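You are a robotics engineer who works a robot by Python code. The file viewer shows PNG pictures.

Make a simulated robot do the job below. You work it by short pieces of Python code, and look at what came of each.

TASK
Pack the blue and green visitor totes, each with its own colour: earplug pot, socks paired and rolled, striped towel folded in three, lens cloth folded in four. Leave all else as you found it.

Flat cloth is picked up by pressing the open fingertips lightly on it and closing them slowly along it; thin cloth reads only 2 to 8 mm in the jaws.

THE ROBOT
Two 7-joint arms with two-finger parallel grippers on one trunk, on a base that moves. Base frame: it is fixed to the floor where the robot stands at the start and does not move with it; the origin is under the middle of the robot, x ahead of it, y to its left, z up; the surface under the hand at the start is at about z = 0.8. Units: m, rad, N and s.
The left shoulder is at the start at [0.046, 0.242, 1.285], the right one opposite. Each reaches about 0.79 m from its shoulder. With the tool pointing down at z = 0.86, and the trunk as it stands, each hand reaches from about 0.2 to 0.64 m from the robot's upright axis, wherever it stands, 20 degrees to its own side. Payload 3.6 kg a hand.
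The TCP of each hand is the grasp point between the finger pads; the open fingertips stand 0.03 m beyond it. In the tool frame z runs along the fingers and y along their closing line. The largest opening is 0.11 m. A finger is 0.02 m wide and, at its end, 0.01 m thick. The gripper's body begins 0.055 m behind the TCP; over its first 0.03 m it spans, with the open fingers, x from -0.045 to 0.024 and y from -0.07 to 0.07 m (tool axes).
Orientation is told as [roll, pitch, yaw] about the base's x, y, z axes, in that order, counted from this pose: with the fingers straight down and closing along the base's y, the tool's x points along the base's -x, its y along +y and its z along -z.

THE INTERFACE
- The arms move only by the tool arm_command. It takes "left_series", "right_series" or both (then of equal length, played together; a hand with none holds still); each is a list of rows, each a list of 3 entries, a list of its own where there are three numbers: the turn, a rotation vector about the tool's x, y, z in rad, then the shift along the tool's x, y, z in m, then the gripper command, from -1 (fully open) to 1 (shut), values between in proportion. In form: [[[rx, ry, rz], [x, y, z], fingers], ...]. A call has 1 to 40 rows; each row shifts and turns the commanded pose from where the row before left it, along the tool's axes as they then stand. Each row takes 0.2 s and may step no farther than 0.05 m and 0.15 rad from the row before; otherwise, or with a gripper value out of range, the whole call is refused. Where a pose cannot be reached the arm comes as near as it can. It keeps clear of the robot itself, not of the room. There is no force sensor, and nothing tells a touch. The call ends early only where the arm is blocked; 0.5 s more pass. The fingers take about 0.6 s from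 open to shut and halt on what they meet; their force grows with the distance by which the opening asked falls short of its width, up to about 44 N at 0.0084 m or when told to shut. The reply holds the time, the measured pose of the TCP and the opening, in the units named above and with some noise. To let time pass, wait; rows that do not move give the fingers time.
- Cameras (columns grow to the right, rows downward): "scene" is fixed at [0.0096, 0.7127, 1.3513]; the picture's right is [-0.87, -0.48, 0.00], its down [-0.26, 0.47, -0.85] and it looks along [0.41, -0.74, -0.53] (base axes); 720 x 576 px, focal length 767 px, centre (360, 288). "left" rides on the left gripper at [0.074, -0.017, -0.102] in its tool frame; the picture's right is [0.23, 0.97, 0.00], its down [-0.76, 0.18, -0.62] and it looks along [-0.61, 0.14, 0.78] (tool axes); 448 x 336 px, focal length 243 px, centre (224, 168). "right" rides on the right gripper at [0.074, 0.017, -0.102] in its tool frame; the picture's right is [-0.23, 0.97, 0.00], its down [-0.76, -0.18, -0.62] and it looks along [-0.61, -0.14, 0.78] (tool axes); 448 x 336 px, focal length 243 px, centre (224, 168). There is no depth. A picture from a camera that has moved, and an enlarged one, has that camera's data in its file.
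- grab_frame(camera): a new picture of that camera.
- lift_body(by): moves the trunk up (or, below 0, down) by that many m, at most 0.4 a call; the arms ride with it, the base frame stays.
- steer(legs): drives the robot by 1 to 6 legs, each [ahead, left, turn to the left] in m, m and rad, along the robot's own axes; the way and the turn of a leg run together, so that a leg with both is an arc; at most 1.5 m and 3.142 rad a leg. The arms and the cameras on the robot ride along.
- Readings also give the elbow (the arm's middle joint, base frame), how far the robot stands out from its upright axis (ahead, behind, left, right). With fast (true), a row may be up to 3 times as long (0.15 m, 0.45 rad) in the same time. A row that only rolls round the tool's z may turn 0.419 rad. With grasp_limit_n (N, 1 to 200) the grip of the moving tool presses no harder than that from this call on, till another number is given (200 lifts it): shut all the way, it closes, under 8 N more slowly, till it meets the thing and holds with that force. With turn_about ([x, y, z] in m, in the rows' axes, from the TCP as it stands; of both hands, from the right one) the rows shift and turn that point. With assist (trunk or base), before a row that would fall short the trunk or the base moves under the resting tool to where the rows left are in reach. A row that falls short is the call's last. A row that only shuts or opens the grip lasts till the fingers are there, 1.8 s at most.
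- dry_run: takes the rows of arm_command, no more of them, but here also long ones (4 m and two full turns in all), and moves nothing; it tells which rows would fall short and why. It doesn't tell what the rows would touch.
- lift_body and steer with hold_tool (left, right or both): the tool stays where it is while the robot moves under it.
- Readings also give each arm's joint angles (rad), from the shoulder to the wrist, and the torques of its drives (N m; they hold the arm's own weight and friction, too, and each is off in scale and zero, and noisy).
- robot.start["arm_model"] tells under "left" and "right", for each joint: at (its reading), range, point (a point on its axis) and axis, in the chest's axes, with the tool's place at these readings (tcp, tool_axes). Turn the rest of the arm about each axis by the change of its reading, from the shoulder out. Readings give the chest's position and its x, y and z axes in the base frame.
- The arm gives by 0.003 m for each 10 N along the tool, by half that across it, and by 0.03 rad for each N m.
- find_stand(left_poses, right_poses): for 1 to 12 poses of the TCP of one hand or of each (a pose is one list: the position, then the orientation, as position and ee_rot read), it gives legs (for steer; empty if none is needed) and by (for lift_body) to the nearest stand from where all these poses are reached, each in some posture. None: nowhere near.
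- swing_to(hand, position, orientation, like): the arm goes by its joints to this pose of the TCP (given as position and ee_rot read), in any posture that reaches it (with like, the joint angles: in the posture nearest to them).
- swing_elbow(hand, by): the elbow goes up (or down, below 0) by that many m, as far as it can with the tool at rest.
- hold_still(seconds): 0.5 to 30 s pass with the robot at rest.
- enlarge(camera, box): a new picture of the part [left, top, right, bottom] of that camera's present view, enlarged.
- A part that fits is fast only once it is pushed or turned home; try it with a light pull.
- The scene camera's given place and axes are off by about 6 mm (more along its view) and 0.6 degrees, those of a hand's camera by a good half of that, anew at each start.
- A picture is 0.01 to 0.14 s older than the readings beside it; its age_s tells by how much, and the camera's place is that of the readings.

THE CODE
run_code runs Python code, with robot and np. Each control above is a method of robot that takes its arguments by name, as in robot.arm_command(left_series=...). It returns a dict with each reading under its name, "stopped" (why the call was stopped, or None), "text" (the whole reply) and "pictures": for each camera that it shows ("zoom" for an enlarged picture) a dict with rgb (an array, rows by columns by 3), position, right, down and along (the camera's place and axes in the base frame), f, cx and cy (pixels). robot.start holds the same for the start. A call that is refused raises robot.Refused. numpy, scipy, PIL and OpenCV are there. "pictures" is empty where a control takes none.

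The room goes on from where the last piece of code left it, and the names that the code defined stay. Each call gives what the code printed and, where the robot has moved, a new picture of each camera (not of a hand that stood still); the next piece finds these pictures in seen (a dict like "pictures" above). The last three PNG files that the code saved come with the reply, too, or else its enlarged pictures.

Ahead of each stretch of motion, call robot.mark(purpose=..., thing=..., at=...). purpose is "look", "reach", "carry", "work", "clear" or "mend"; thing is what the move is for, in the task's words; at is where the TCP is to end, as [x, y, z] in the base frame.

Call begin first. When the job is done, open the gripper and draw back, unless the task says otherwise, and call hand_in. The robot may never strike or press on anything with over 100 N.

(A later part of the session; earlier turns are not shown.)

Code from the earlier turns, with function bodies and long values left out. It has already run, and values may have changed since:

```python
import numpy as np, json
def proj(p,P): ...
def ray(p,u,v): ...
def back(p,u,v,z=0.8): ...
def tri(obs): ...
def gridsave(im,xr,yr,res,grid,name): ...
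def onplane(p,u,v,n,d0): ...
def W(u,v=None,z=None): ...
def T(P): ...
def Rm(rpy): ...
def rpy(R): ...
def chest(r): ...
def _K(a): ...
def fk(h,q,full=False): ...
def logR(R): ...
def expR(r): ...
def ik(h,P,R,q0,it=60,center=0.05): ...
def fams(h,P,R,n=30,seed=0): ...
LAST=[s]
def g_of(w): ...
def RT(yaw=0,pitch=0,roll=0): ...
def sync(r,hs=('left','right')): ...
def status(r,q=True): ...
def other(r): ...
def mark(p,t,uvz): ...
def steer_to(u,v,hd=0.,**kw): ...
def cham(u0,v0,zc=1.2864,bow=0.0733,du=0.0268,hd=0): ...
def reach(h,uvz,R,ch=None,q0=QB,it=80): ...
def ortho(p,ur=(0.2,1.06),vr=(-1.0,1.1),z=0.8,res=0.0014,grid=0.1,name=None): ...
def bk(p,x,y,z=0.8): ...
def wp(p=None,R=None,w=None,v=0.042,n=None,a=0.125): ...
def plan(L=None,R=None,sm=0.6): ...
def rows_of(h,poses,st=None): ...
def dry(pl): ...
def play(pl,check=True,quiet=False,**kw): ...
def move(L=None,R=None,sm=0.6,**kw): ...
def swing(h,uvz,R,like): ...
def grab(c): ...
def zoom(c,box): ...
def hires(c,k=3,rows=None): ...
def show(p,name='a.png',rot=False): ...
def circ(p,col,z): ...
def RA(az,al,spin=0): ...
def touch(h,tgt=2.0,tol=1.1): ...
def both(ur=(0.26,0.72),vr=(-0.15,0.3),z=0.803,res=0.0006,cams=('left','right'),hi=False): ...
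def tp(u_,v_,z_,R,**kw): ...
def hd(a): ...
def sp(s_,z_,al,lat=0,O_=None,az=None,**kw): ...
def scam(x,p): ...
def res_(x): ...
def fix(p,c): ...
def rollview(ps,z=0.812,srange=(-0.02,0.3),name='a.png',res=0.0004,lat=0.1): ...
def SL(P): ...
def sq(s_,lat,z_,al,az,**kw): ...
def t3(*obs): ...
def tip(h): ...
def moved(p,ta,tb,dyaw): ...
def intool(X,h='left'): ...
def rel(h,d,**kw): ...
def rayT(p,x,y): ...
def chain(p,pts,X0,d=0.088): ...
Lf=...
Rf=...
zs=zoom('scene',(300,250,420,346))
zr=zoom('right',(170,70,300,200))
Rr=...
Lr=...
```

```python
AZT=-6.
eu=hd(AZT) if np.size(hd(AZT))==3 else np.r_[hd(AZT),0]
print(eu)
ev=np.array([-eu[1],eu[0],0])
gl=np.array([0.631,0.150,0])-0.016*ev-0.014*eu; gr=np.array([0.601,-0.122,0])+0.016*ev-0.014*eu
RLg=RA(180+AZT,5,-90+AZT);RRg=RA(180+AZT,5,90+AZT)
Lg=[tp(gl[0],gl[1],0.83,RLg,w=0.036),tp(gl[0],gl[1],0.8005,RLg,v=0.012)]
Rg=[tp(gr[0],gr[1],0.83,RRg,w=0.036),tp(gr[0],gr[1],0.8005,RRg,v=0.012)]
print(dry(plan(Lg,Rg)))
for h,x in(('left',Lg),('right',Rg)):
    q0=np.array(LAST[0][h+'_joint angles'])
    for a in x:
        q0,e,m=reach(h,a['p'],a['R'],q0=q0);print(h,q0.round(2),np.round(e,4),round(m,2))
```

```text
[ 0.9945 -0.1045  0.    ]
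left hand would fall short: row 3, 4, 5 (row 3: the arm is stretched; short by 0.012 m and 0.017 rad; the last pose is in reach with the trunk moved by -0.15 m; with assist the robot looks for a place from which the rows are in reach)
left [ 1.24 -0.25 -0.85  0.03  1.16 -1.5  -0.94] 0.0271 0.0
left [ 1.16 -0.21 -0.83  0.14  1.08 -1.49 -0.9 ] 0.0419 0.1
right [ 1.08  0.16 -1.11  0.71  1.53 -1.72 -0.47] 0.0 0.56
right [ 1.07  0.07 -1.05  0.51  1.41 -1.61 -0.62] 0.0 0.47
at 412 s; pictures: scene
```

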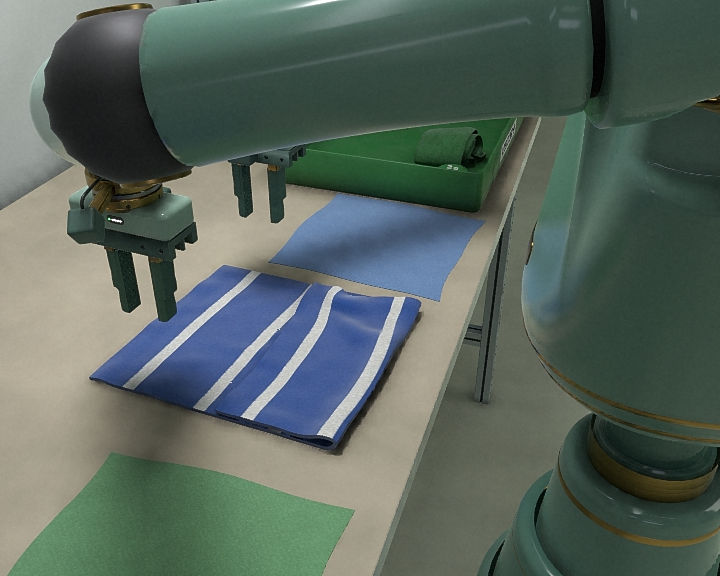

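```python
mark('reach','blue striped towel',(gl[0],gl[1],0.855))
other(robot.lift_body(by=-0.07))
Lg=[tp(gl[0],gl[1],0.822,RLg,w=0.036,v=0.03)]
Rg=[tp(gr[0],gr[1],0.822,RRg,w=0.036,v=0.03)]
print(dry(plan(Lg+[tp(gl[0],gl[1],0.80,RLg)],Rg+[tp(gr[0],gr[1],0.80,RRg)])))
move(Lg,Rg)
ortho(hires('left',2,2),(0.52,0.70),(0.06,0.24),z=0.804,res=0.0003,grid=0.02,name='a.png')
ortho(hires('right',2,2),(0.50,0.68),(-0.2,-0.02),z=0.804,res=0.0003,grid=0.02,name='b.png');
```

```text
left uvz [0.5498 0.1345 0.8603] ypr [-95.    0.2  -0.1] w 0.0343 err mm [0. 0. 0.] deg 0.0 [ 1.33  0.33 -1.53  1.36  1.77 -1.7  -0.09]
right uvz [ 0.5302 -0.0999  0.8607] ypr [85.1 -0.   0.1] w 0.0341 err mm [0. 0. 0.] deg 0.0 [ 1.18  0.52 -1.34  1.55  1.72 -1.85  0.07]
t 413.6 base uv [0.035 0.052] hd -0.007 chest [0.079 0.053 1.213] bow 0.125
every row is in reach
left uvz [0.6183 0.1351 0.8512] ypr [-95.9  -0.2  -4.8] w 0.0354 err mm [ 0.2 -0.1 -0.7] deg 0.3 [ 1.35  0.07 -1.44  0.72  1.84 -1.74 -0.48]
right uvz [ 0.5922 -0.1052  0.8516] ypr [83.9 -0.1  4.9] w 0.0361 err mm [ 0.9 -0.3 -0.3] deg 0.2 [ 1.23  0.34 -1.28  1.09  1.78 -1.86 -0.18]
t 415.1 base uv [0.035 0.052] hd -0.007 chest [0.08  0.053 1.213] bow 0.126
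at 415 s; pictures: scene, right, left, a.png, b.png
```

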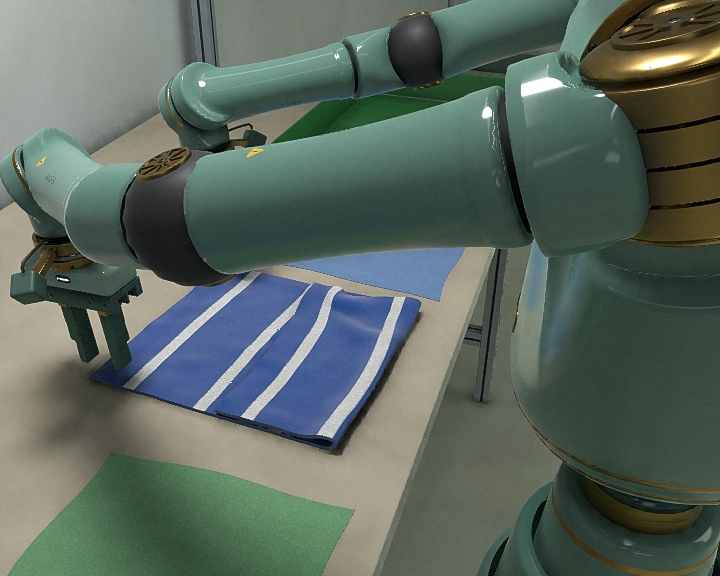

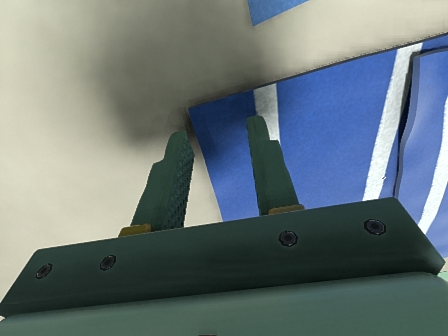

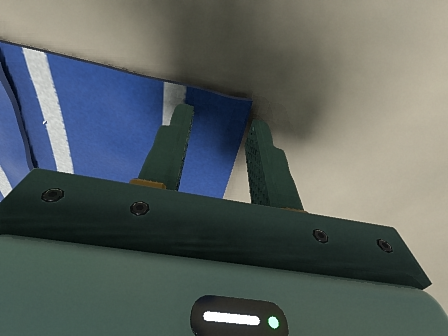

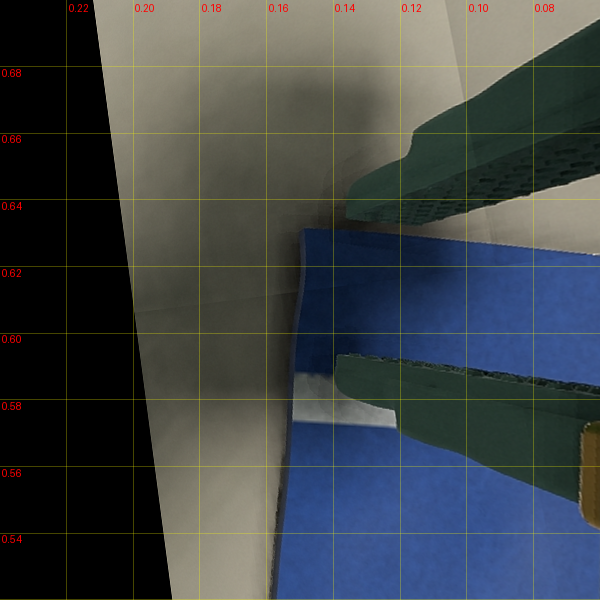

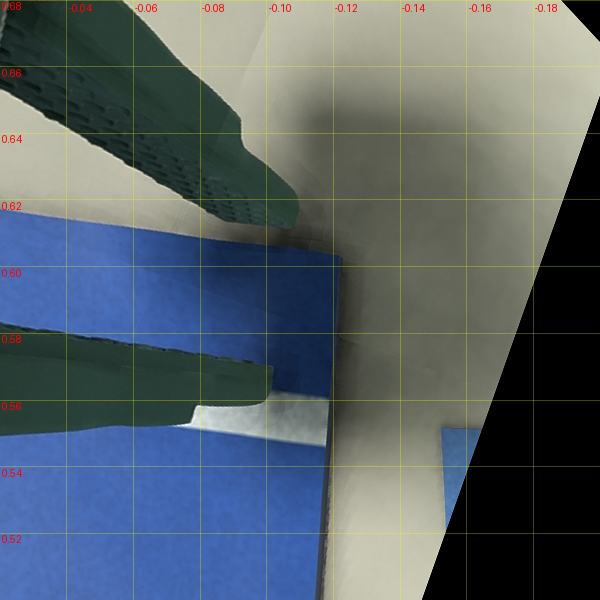

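```python
gl=gl+0.001*eu
mark('reach','blue striped towel',(gl[0],gl[1],0.8305))
move([tp(gl[0],gl[1],0.8005,RLg,v=0.012)],[tp(gr[0],gr[1],0.8005,RRg,v=0.012)],sm=0.3)
print(touch('left'),touch('right'))
```

```text
left uvz [0.6189 0.1355 0.833 ] ypr [-95.9  -0.1  -4.6] w 0.0351 err mm [-0.1  0.3  2.6] deg 0.4 [ 1.32  0.03 -1.44  0.62  1.8  -1.69 -0.55]
right uvz [ 0.5918 -0.1055  0.8321] ypr [83.9 -0.1  4.7] w 0.0361 err mm [ 0.4 -0.6  1.7] deg 0.3 [ 1.2   0.32 -1.28  1.03  1.73 -1.8  -0.24]
t 416.0 base uv [0.035 0.052] hd -0.007 chest [0.078 0.054 1.213] bow 0.124
2.6141590572476003 1.7141590572475884
at 416 s; pictures: scene, right, left
```

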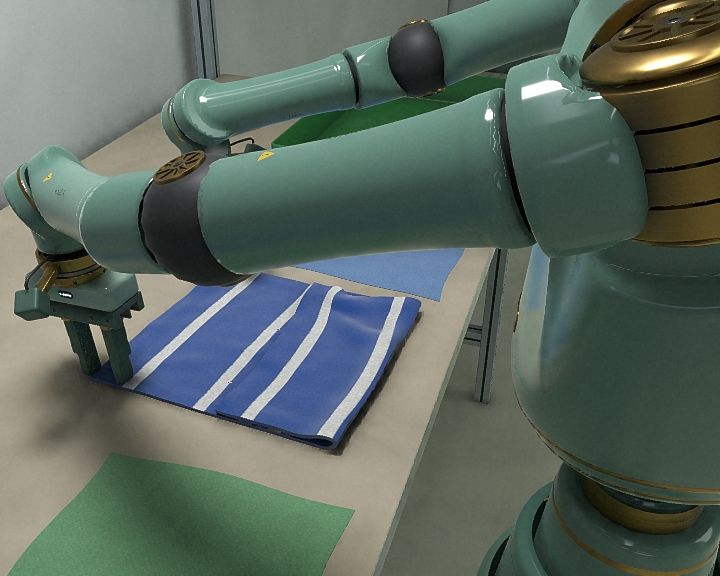

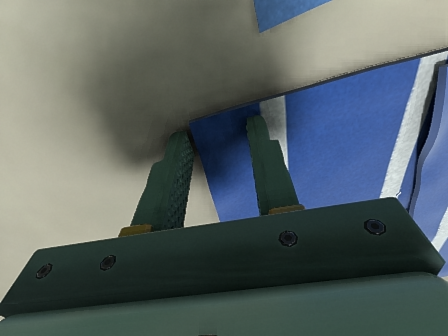

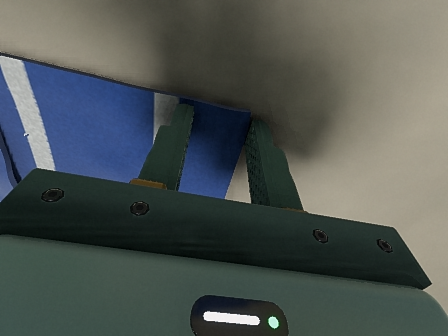

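```python
g2l=gl-0.015*eu;g2r=gr-0.015*eu
RL0=RA(180+AZT,3,-90+AZT);RR0=RA(180+AZT,3,90+AZT)
move([tp(g2l[0],g2l[1],0.8015,RL0,w=0,n=6)],[tp(g2r[0],g2r[1],0.801,RR0,w=0,n=6)],sm=0,grasp_limit_n=25)
show(zoom('left',(160,60,300,170)),'a.png');show(zoom('right',(150,60,290,170)),'b.png')
```

```text
left uvz [0.6028 0.1367 0.8324] ypr [-95.8  -0.1  -2.8] w 0.0042 err mm [-0.3 -0.2  0.9] deg 0.3 [ 1.3   0.14 -1.47  0.88  1.77 -1.68 -0.41]
right uvz [ 0.5755 -0.1032  0.8327] ypr [83.9 -0.1  3. ] w 0.0044 err mm [0.1 0.  1.7] deg 0.2 [ 1.18  0.39 -1.3   1.19  1.7  -1.8  -0.15]
t 417.6 base uv [0.035 0.052] hd -0.007 chest [0.079 0.054 1.213] bow 0.125
at 418 s; pictures: scene, right, left, a.png, b.png
```

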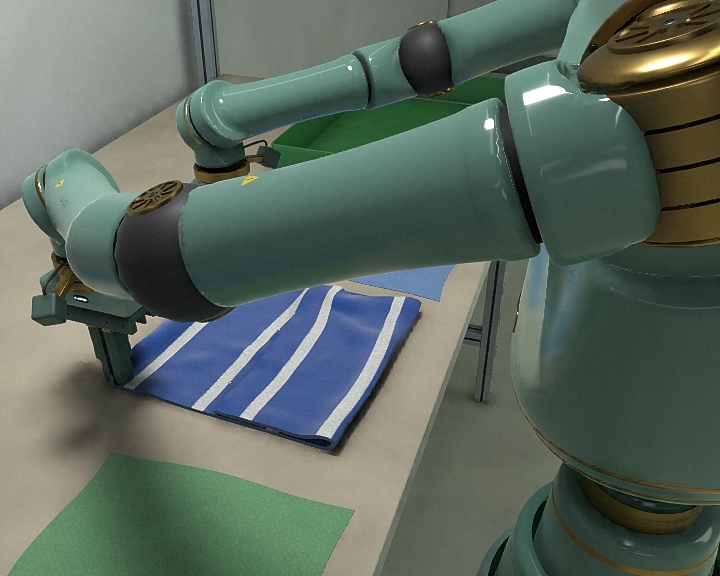

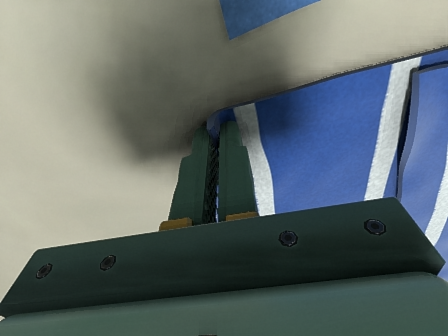

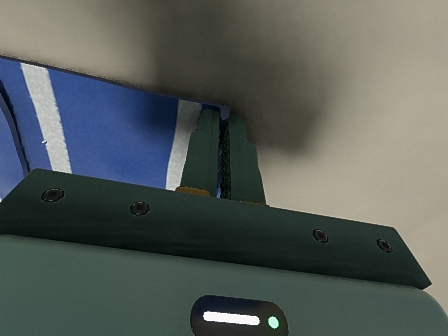

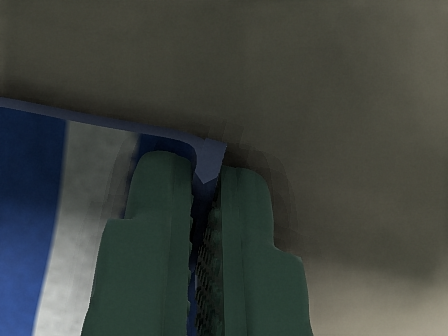

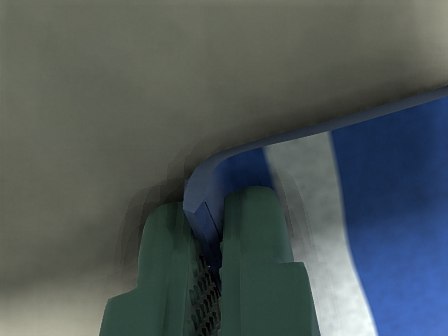

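```python
def arc(a,b,hmax,lean0,lean1,az,spin,n=6,v=0.022):
    "fingertip arc from a to b; lean>0 = fingers towards az"
    a=np.array(a,float);b=np.array(b,float);out=[]
    for k in range(1,n+1):
        th=np.pi*k/n;f=(1-np.cos(th))/2;p=a+f*(b-a);p[2]+=hmax*np.sin(th)
        out.append(tp(*p,RA(az,lean0+(lean1-lean0)*k/n,spin),v=v))
    return out
La=arc(tip('left'),(0.359,0.153,0.826),0.078,-3,28,AZT,-90+AZT)
Ra=arc(tip('right'),(0.373,-0.087,0.826),0.064,-3,28,AZT,90+AZT)
print(dry(plan(La,Ra)))
mark('work','blue striped towel',(0.345,0.154,0.852))
move(La,Ra)
both((0.25,0.7),(-0.2,0.25),z=0.812,res=0.0006,cams=('scene','left','right'),hi=True)
```

```text
every row is in reach
left uvz [0.3454 0.1558 0.8512] ypr [-96.1  -0.1  28.2] w 0.0042 err mm [ 0.4  1.4 -1.3] deg 0.2 [ 1.17  0.57 -1.92  2.38  0.97 -1.98  0.9 ]
right uvz [ 0.3586 -0.085   0.8511] ypr [ 83.7  -0.  -28.1] w 0.0042 err mm [-0.4  0.5 -1.4] deg 0.4 [ 0.98  0.68 -1.7   2.37  1.   -2.1   0.93]
t 422.0 base uv [0.035 0.052] hd -0.007 chest [0.079 0.054 1.213] bow 0.125
at 422 s; pictures: scene, right, left, a.png, b.png, c.png
```

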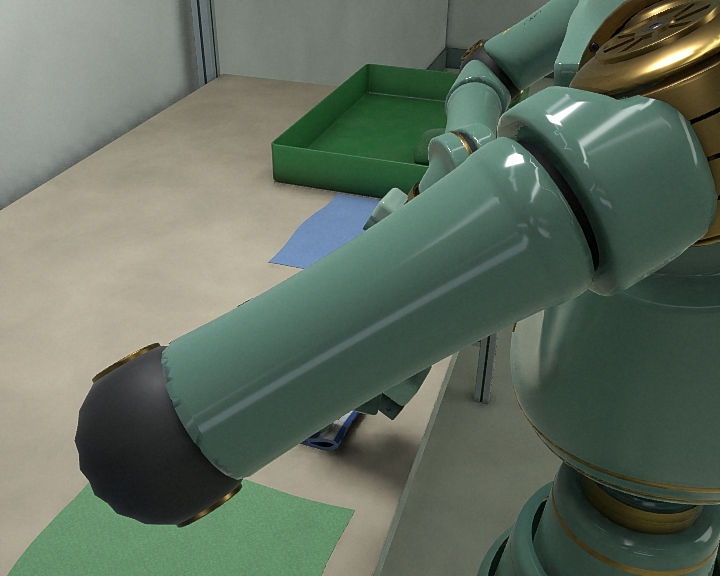

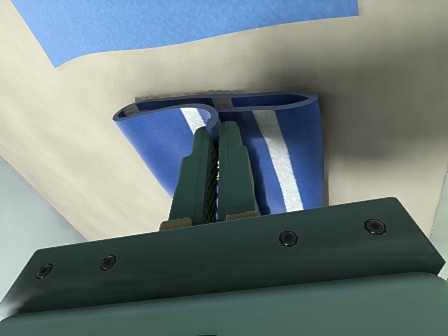

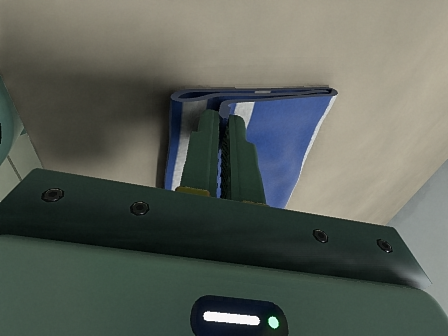

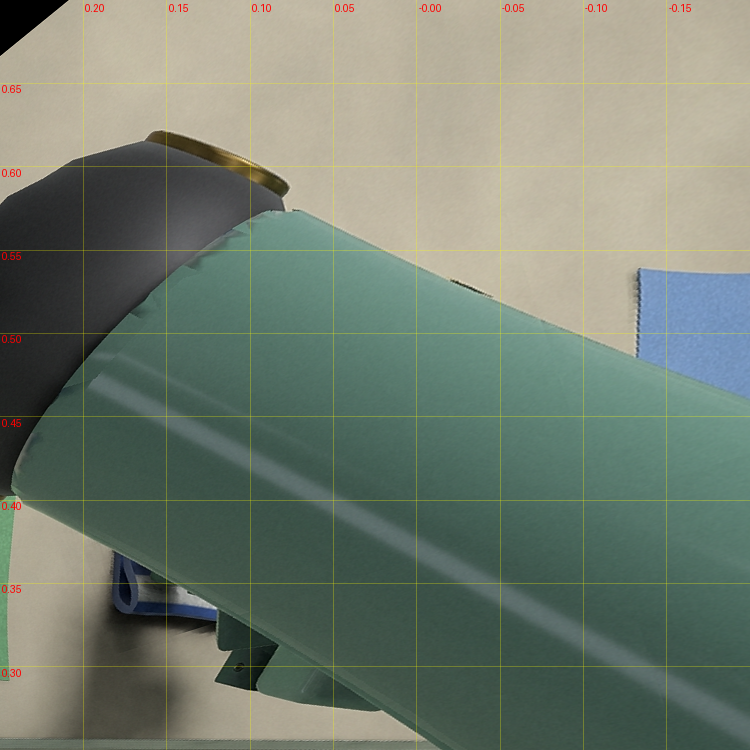

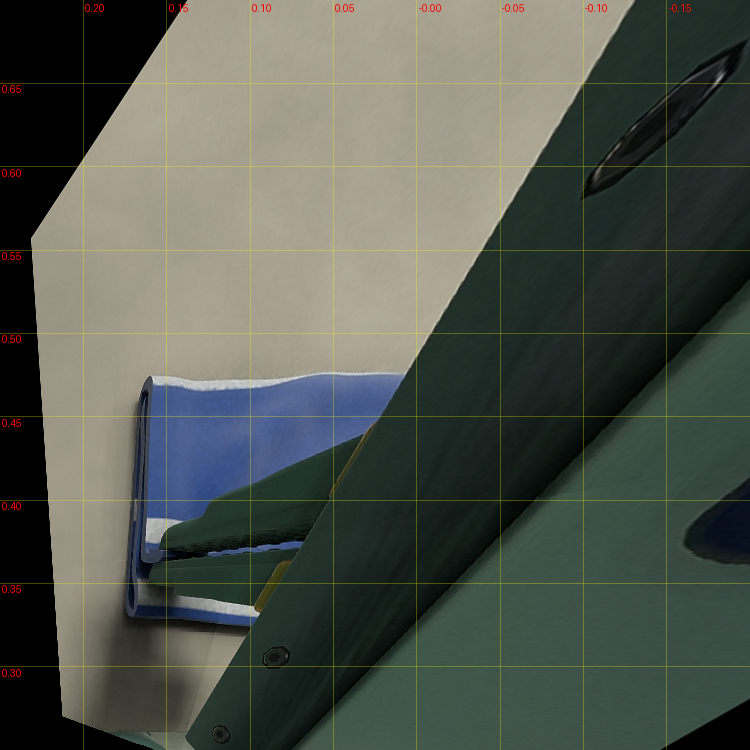

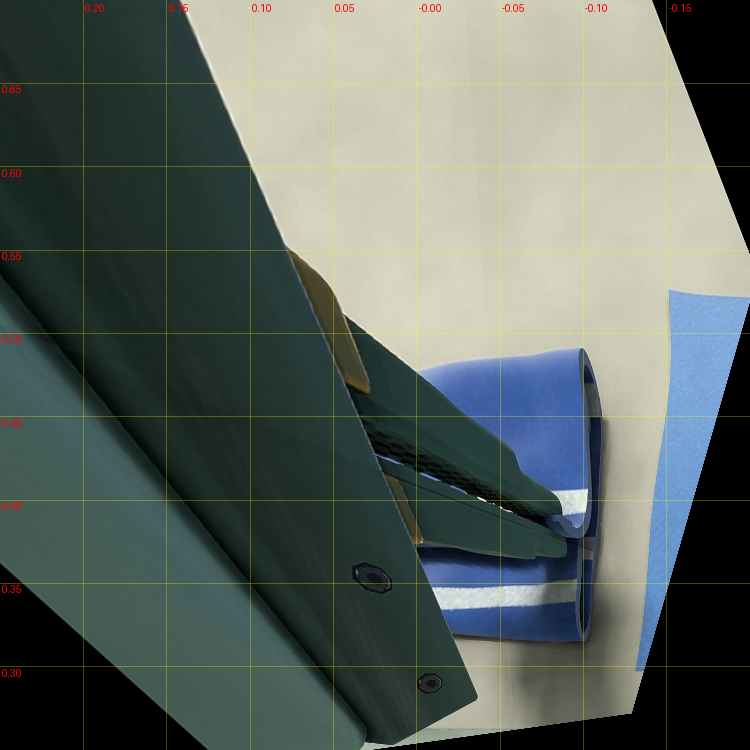

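```python
zl=zoom('left',(160,50,350,170));zr=zoom('right',(100,50,330,170));show(zl,'a.png');show(zr,'b.png')
def onv(p,x,y,v0,sl=-0.087,u0=0.4):
    "point on the vertical plane of a side edge"
    a,dv=rayT(p,x,y);h=(v0+sl*(a[0]-u0)-a[1])/(dv[1]-sl*dv[0]);return (a+h*dv).round(4)
print(zl['rgb'].shape,zr['rgb'].shape)
```

```text
(336, 448, 3) (336, 448, 3)
at 422 s; pictures: a.png, b.png
```

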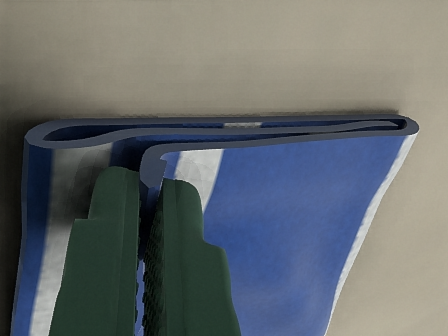

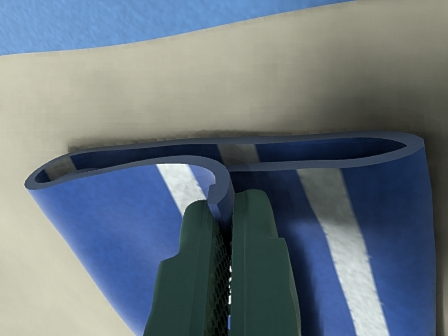

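```python
Lr=[tp(0.352,0.154,0.826,RA(AZT,18,-90+AZT),w=0.022,n=3),tp(0.318,0.157,0.828,RA(AZT,8,-90+AZT),v=0.014),tp(0.318,0.157,0.856,RA(AZT,4,-80+AZT),n=2),
    tp(0.372,0.152,0.856,RA(-90+AZT,12,AZT),w=0.042,a=0.2)]
Rr=[tp(0.365,-0.086,0.826,RA(AZT,18,90+AZT),w=0.022,n=3),tp(0.328,-0.082,0.828,RA(AZT,8,90+AZT),v=0.014),tp(0.328,-0.082,0.856,RA(AZT,4,80+AZT),n=2),
    tp(0.362,-0.087,0.856,RA(90+AZT,12,AZT),w=0.042,a=0.2)]
for x in(Lr,Rr): x[-1]['a']=0.135
print(dry(plan(Lr,Rr,sm=0.4)))
```

```text
every row is in reach
at 422 s; pictures: scene
```

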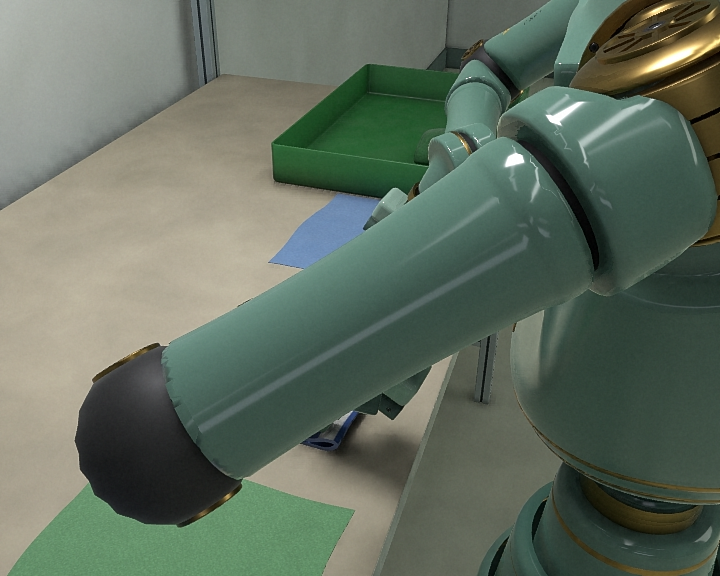

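```python
mark('reach','blue striped towel',(0.372,0.158,0.885))
move(Lr,Rr,sm=0.4)
ortho(hires('left',2,2),(0.28,0.52),(0.0,0.24),z=0.812,res=0.0004,grid=0.02,name='a.png')
ortho(hires('right',2,2),(0.28,0.52),(-0.18,0.06),z=0.812,res=0.0004,grid=0.02,name='b.png');
```

```text
left uvz [0.3727 0.1586 0.8846] ypr [ -6.   -0.2 -11.7] w 0.0419 err mm [ 0.   0.4 -0.7] deg 0.4 [ 1.28  0.73 -1.62  2.2   1.61 -1.53  1.84]
right uvz [ 0.3615 -0.0932  0.8839] ypr [-6.1  0.2 11.7] w 0.0416 err mm [ 0.2 -0.  -1.4] deg 0.4 [ 1.02  0.87 -1.38  2.3   1.56 -1.68  1.98]
t 426.6 base uv [0.035 0.052] hd -0.007 chest [0.079 0.054 1.213] bow 0.125
at 427 s; pictures: scene, right, left, a.png, b.png
```

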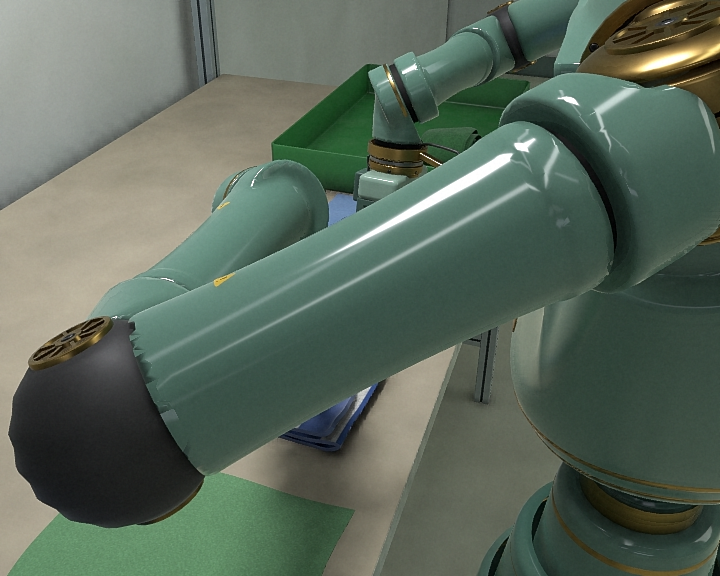

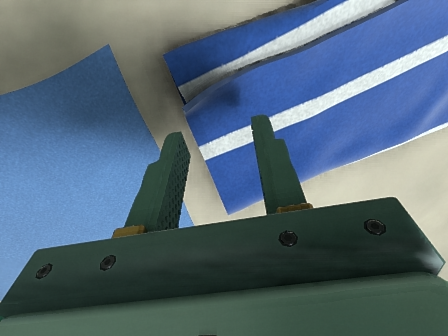

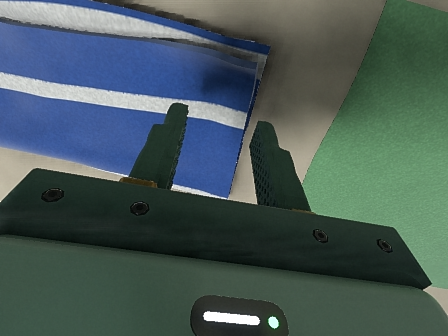

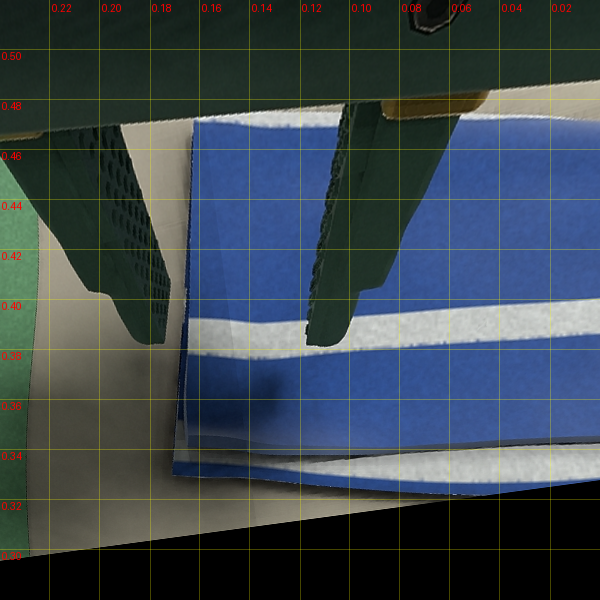

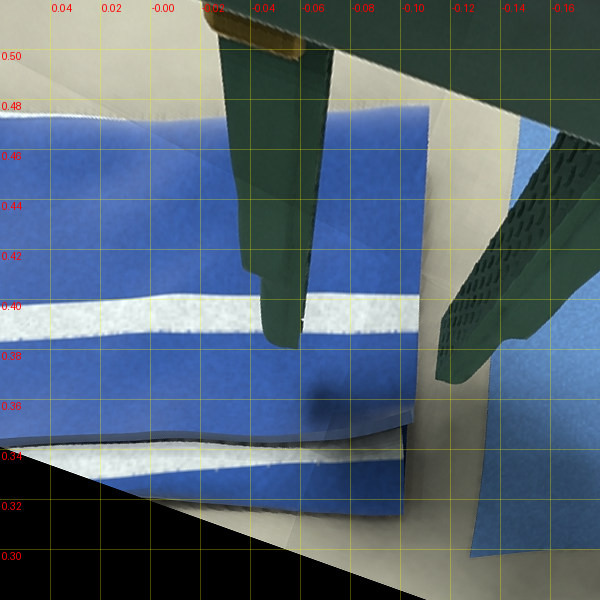

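```python
AZP=-4.5
eu=hd(AZP);ev=np.array([-eu[1],eu[0],0])
gl=np.array([0.375,0.1505,0]);gr=np.array([0.367,-0.088,0])
RLp=RA(-90+AZP,14,AZP);RRp=RA(90+AZP,14,AZP)
mark('reach','blue striped towel',(0.375,0.158,0.835))
move([tp(gl[0],gl[1],0.825,RLp,v=0.02),tp(gl[0],gl[1],0.806,RLp,v=0.01)],[tp(gr[0],gr[1],0.825,RRp,v=0.02),tp(gr[0],gr[1],0.806,RRp,v=0.01)],sm=0.3)
show(zoom('left',(160,60,300,170)),'a.png');show(zoom('right',(150,60,290,170)),'b.png')
```

```text
left uvz [0.376  0.159  0.8361] ypr [ -4.4   0.1 -13.6] w 0.0416 err mm [0.4 1.3 1. ] deg 0.4 [ 1.15  0.73 -1.63  2.1   1.46 -1.41  1.74]
right uvz [ 0.3664 -0.0951  0.8366] ypr [-4.5  0.5 13.8] w 0.0416 err mm [0.  0.1 1.5] deg 0.6 [ 0.9   0.86 -1.37  2.18  1.41 -1.52  1.79]
t 427.9 base uv [0.035 0.052] hd -0.007 chest [0.078 0.054 1.214] bow 0.124
at 428 s; pictures: scene, right, left, a.png, b.png
```

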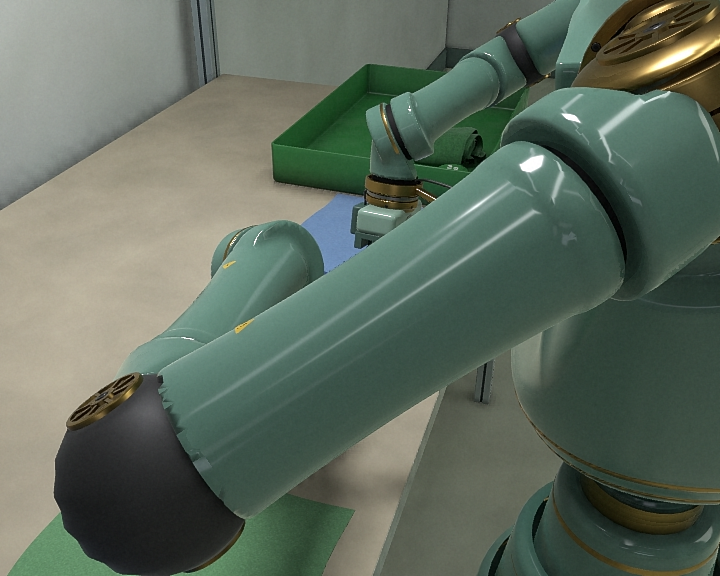

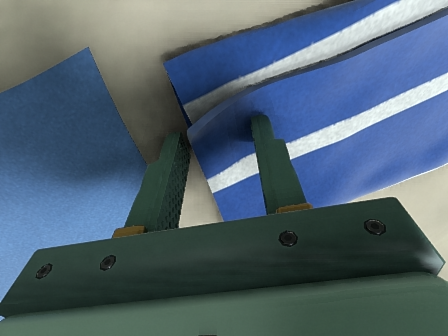

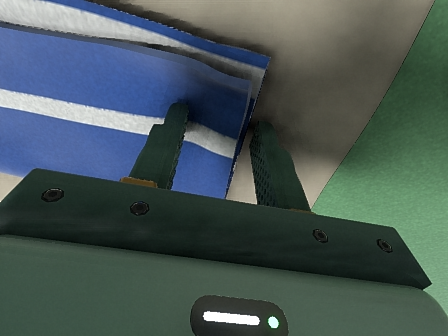

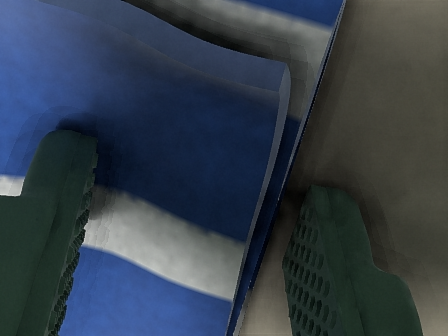

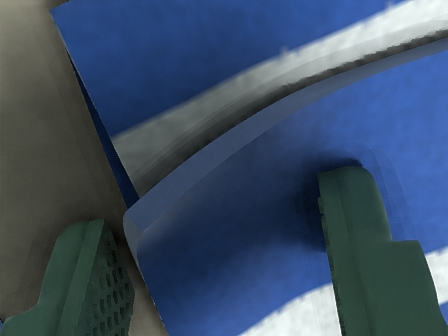

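```python
g2l=gl-0.012*ev;g2r=gr+0.012*ev
RLq=RA(-90+AZP,20,AZP);RRq=RA(90+AZP,20,AZP)
move([tp(g2l[0],g2l[1],0.8050,RLq,w=0.018,n=5),wp(w=0,n=2)],[tp(g2r[0],g2r[1],0.8050,RRq,w=0.018,n=5),wp(w=0,n=2)],sm=0,grasp_limit_n=35)
show(zoom('left',(140,40,320,170)),'a.png');show(zoom('right',(130,40,310,170)),'b.png')
```

```text
left uvz [0.3754 0.1499 0.8343] ypr [ -4.5  -0.  -20.2] w 0.0107 err mm [0.6 1.2 1.1] deg 0.2 [ 1.09  0.76 -1.58  2.09  1.44 -1.28  1.62]
right uvz [ 0.3683 -0.0857  0.8352] ypr [-4.4  0.5 19.9] w 0.0083 err mm [1.1 0.6 2. ] deg 0.5 [ 0.85  0.89 -1.33  2.17  1.38 -1.38  1.68]
t 430.3 base uv [0.035 0.052] hd -0.007 chest [0.078 0.054 1.213] bow 0.124
at 430 s; pictures: scene, right, left, a.png, b.png
```

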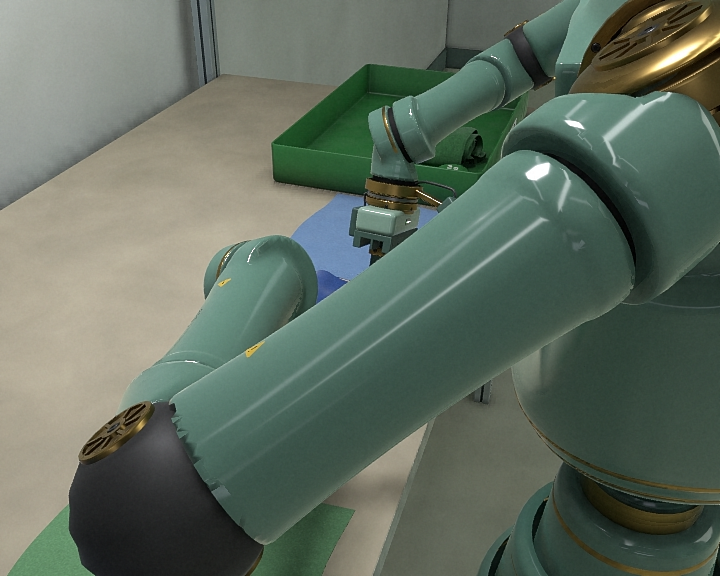

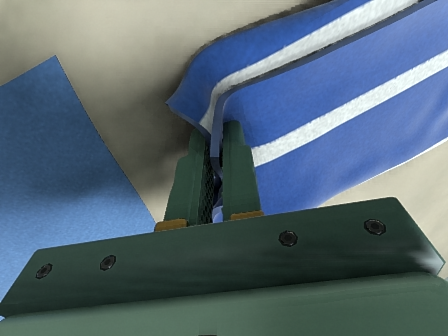

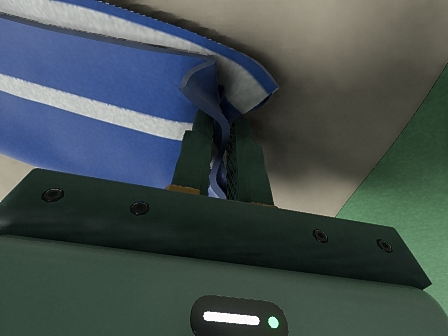

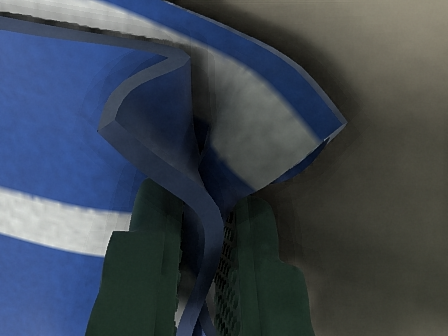

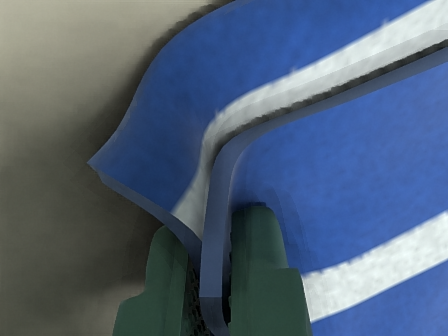

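```python
tl=tip('left');tr=tip('right');print(tl,tr)
RLc=RA(-90,12,-1);RRc=RA(90,12,-1)
mark('carry','blue striped towel',(0.47,0.17,1.0))
Lc=[tp(tl[0]+0.012,tl[1]+0.001,0.84,RA(-90+AZP,17,AZP),v=0.012),tp(0.44,0.150,0.94,RA(-90,13,-2),v=0.02),tp(0.48,0.172,0.995,RLc,v=0.02)]
Rc=[tp(tr[0]+0.012,tr[1]-0.001,0.84,RA(90+AZP,17,AZP),v=0.012),tp(0.436,-0.068,0.94,RA(90,13,-2),v=0.02),tp(0.48,-0.047,0.995,RRc,v=0.02)]
move(Lc,Rc)
```

```text
[0.3741 0.1385 0.805 ] [ 0.3679 -0.076   0.805 ]
left uvz [0.48   0.1785 1.0238] ypr [ -1.    0.1 -11.7] w 0.0104 err mm [ 0.   0.3 -0.5] deg 0.3 [ 1.61  0.72 -1.47  1.94  2.13 -1.74  1.74]
right uvz [ 0.4796 -0.053   1.0234] ypr [-1.3 -0.2 12.2] w 0.0075 err mm [-0.4  0.2 -0.9] deg 0.4 [ 1.47  0.63 -1.3   1.92  2.12 -1.9   1.88]
t 433.5 base uv [0.035 0.052] hd -0.007 chest [0.079 0.054 1.214] bow 0.125
at 433 s; pictures: scene, right, left
```

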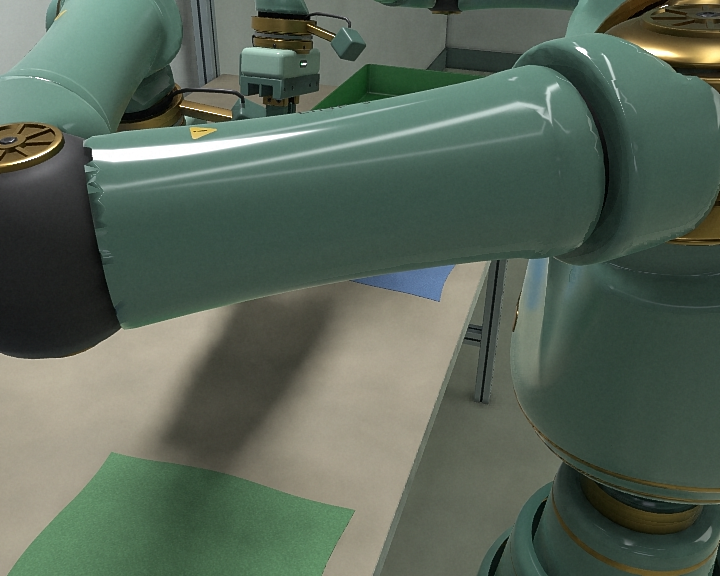

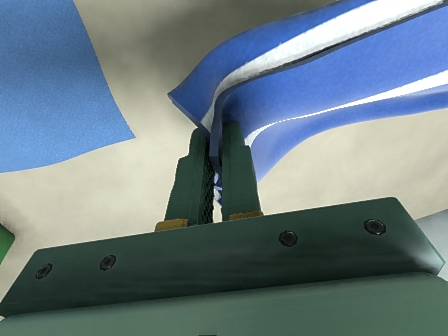

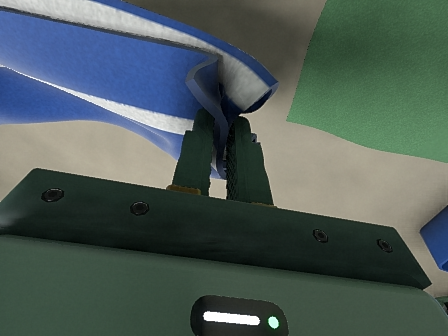

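```python
mark('carry','blue striped towel',(0.59,0.846,1.055))
move([tp(0.585,0.272,1.03,RLc,v=0.03)],[tp(0.585,0.053,1.03,RRc,v=0.03)])
steer_to(0.035,0.62)
print(tip('left'),tip('right'))
```

```text
left uvz [0.5856 0.278  1.06  ] ypr [ -1.1   0.3 -11.4] w 0.0104 err mm [ 0.6 -0.2  0.7] deg 0.6 [ 1.67  0.74 -1.41  1.46  2.3  -1.92  1.33]
right uvz [0.5843 0.0474 1.0584] ypr [-1.3 -0.1 12. ] w 0.0075 err mm [-0.7  0.7 -0.9] deg 0.4 [ 1.6   0.17 -1.3   1.22  2.14 -1.95  1.68]
t 435.4 base uv [0.035 0.052] hd -0.007 chest [0.079 0.054 1.214] bow 0.125
left uvz [0.5863 0.8336 1.0594] ypr [ -1.2   0.2 -11.6] w 0.0104 err mm [0. 0. 0.] deg 0.0 [ 1.66  0.74 -1.41  1.46  2.3  -1.91  1.33]
right uvz [0.5856 0.6023 1.058 ] ypr [-1.4 -0.  12.1] w 0.0075 err mm [0. 0. 0.] deg 0.0 [ 1.6   0.18 -1.3   1.22  2.13 -1.95  1.68]
t 439.1 base uv [0.037 0.611] hd -0.006 chest [0.081 0.609 1.213] bow 0.125
[0.5863 0.8276 1.03  ] [0.5858 0.6086 1.0287]
at 439 s; pictures: scene, right, left
```

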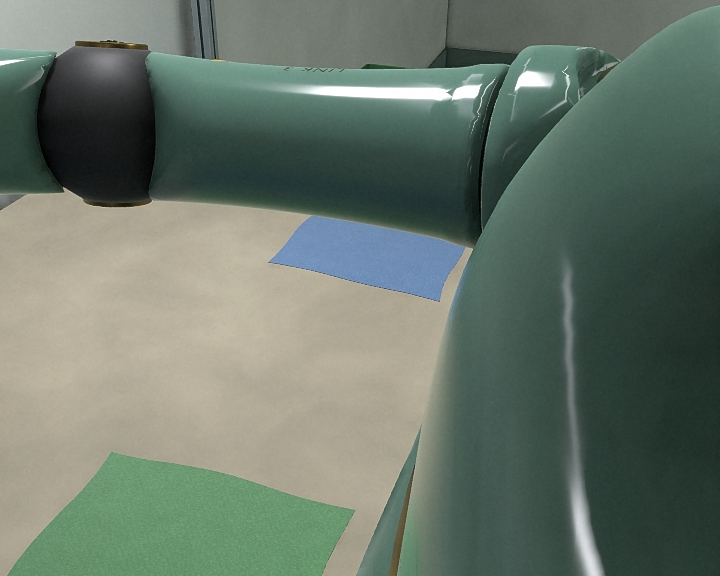

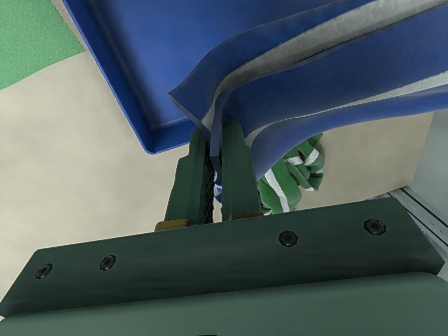

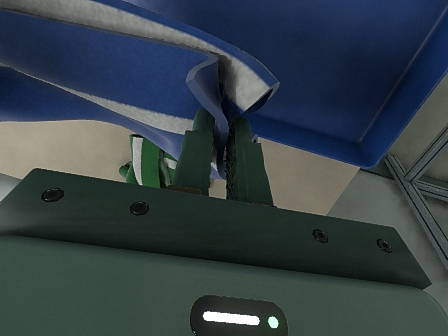

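```python
pl_=hires('left',2,2);pr_=hires('right',2,2)
ortho(pl_,(0.4,1.05),(0.45,1.1),z=0.87,res=0.001,grid=0.05,name='a.png');ortho(pr_,(0.4,1.05),(0.4,1.05),z=0.87,res=0.001,grid=0.05,name='b.png');
show(pl_,'c.png')
```

```text
at 439 s; pictures: a.png, b.png, c.png
```

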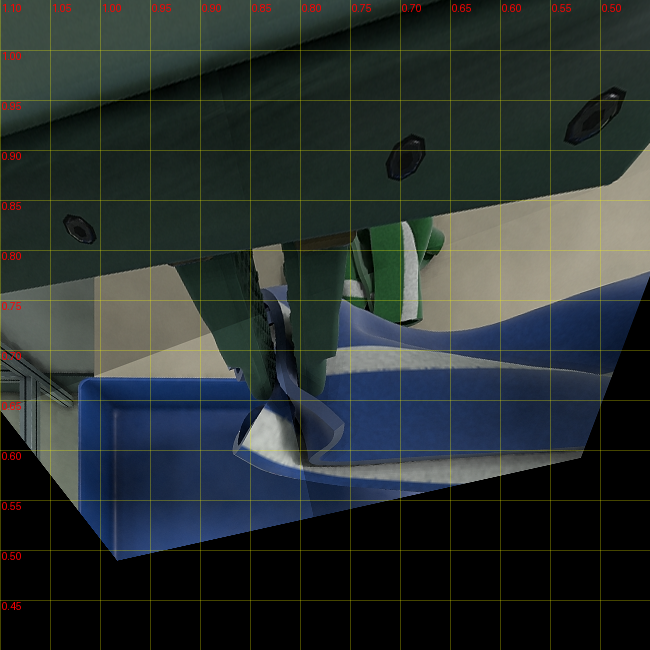

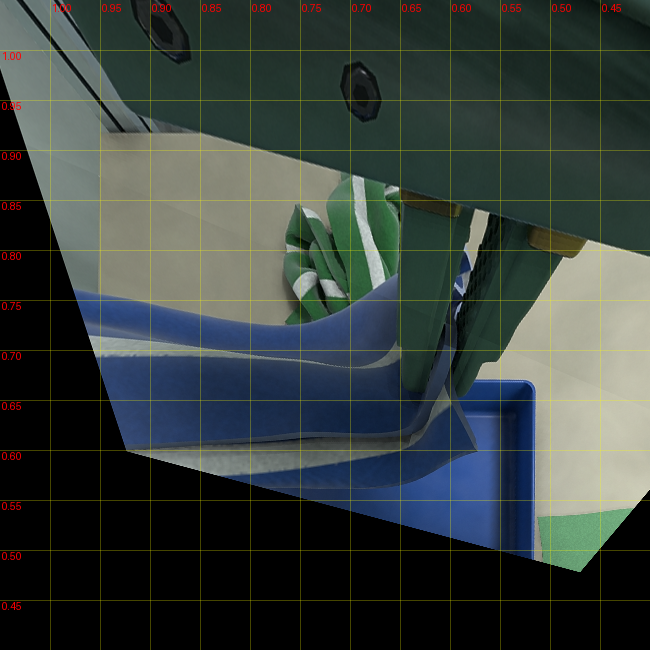

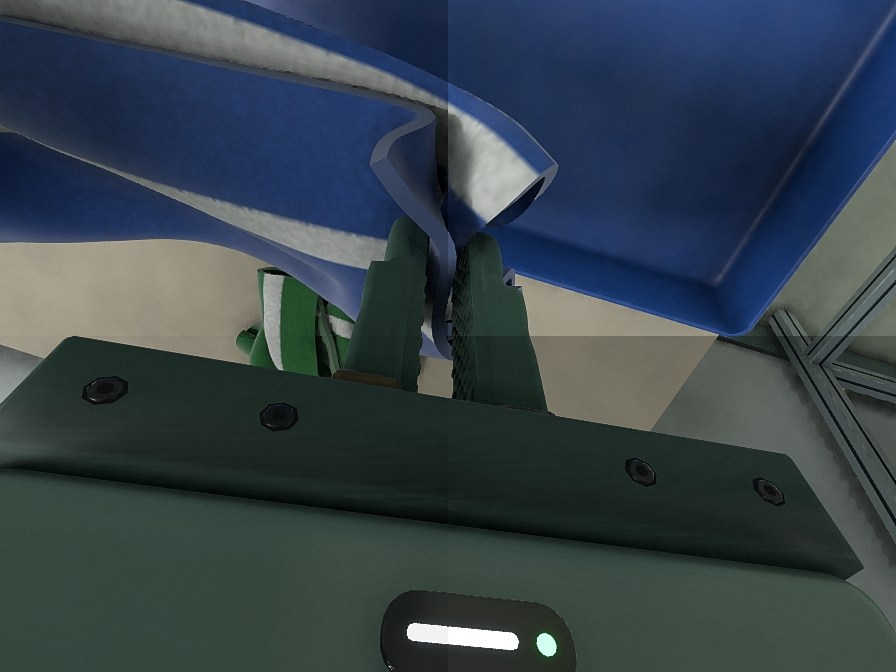

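```python
vc=0.745
mark('carry','blue striped towel',(0.532,vc+0.115,0.845))
Lc=[tp(0.560,vc+0.1095,0.93,RLc,v=0.03),tp(0.552,vc+0.1095,0.865,RLc,v=0.02),tp(0.532,vc+0.109,0.816,RLc,v=0.014)]
Rc=[tp(0.560,vc-0.1095,0.93,RRc,v=0.03),tp(0.552,vc-0.1095,0.865,RRc,v=0.02),tp(0.532,vc-0.109,0.816,RRc,v=0.014)]
move(Lc,Rc)
```

```text
left uvz [0.5316 0.8606 0.8458] ypr [ -1.    0.2 -12. ] w 0.0104 err mm [-0.4  0.3  0.5] deg 0.1 [ 1.19  0.85 -1.41  1.56  1.82 -1.44  1.07]
right uvz [0.5317 0.6303 0.8459] ypr [-0.9 -0.1 11.9] w 0.0075 err mm [-0.3  0.6  0.6] deg 0.1 [ 1.2   0.14 -1.42  1.26  1.64 -1.56  1.55]
t 442.1 base uv [0.037 0.61 ] hd -0.006 chest [0.08  0.61  1.214] bow 0.125
at 442 s; pictures: scene, right, left
```

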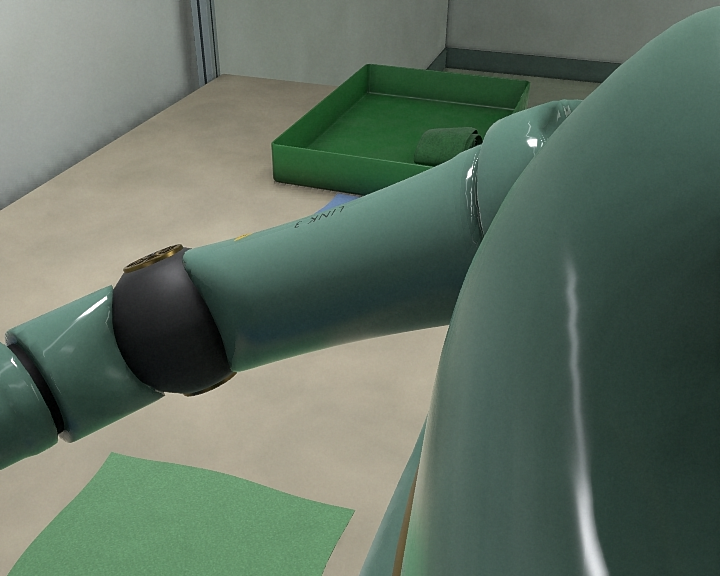

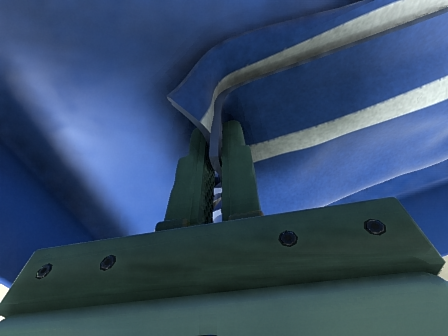

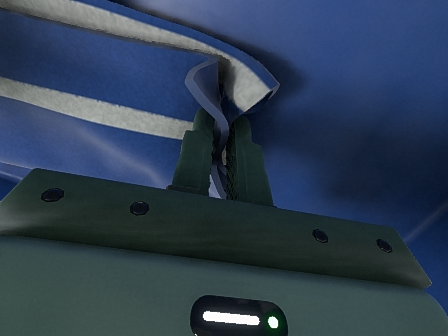

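```python
mark('clear','blue striped towel',(0.60,vc+0.14,1.03))
Lc=[tp(0.532,vc+0.122,0.819,RA(-90,8,-1),w=0.034,n=3),tp(0.532,vc+0.168,0.823,RA(-90,3,-1),v=0.016),tp(0.54,vc+0.168,0.90,RT(0),v=0.03),tp(0.62,vc+0.14,1.02,RT(0,15),w=0.04)]
Rc=[tp(0.532,vc-0.122,0.819,RA(90,8,-1),w=0.034,n=3),tp(0.532,vc-0.168,0.823,RA(90,3,-1),v=0.016),tp(0.54,vc-0.168,0.90,RT(0),v=0.03),tp(0.62,vc-0.14,1.02,RT(0,15),w=0.04)]
move(Lc,Rc,sm=0.4)
pl_=hires('left',2,2);pr_=hires('right',2,2)
ortho(pl_,(0.3,1.05),(0.45,1.1),z=0.815,res=0.001,grid=0.05,name='a.png');ortho(pr_,(0.3,1.05),(0.4,1.05),z=0.815,res=0.001,grid=0.05,name='b.png');
```

```text
left uvz [0.6123 0.8855 1.0492] ypr [ 0.1 14.9  0. ] w 0.0398 err mm [0.1 0.5 0.2] deg 0.2 [ 1.6   0.83 -1.36  1.58  1.91 -1.84  1.33]
right uvz [0.6114 0.606  1.049 ] ypr [ 0.1 15.1 -0.2] w 0.0398 err mm [-0.8  1.   0. ] deg 0.2 [ 1.64  0.11 -1.41  1.24  1.86 -1.93  1.73]
t 445.5 base uv [0.037 0.61 ] hd -0.006 chest [0.08  0.61  1.214] bow 0.125
at 446 s; pictures: scene, right, left, a.png, b.png
```

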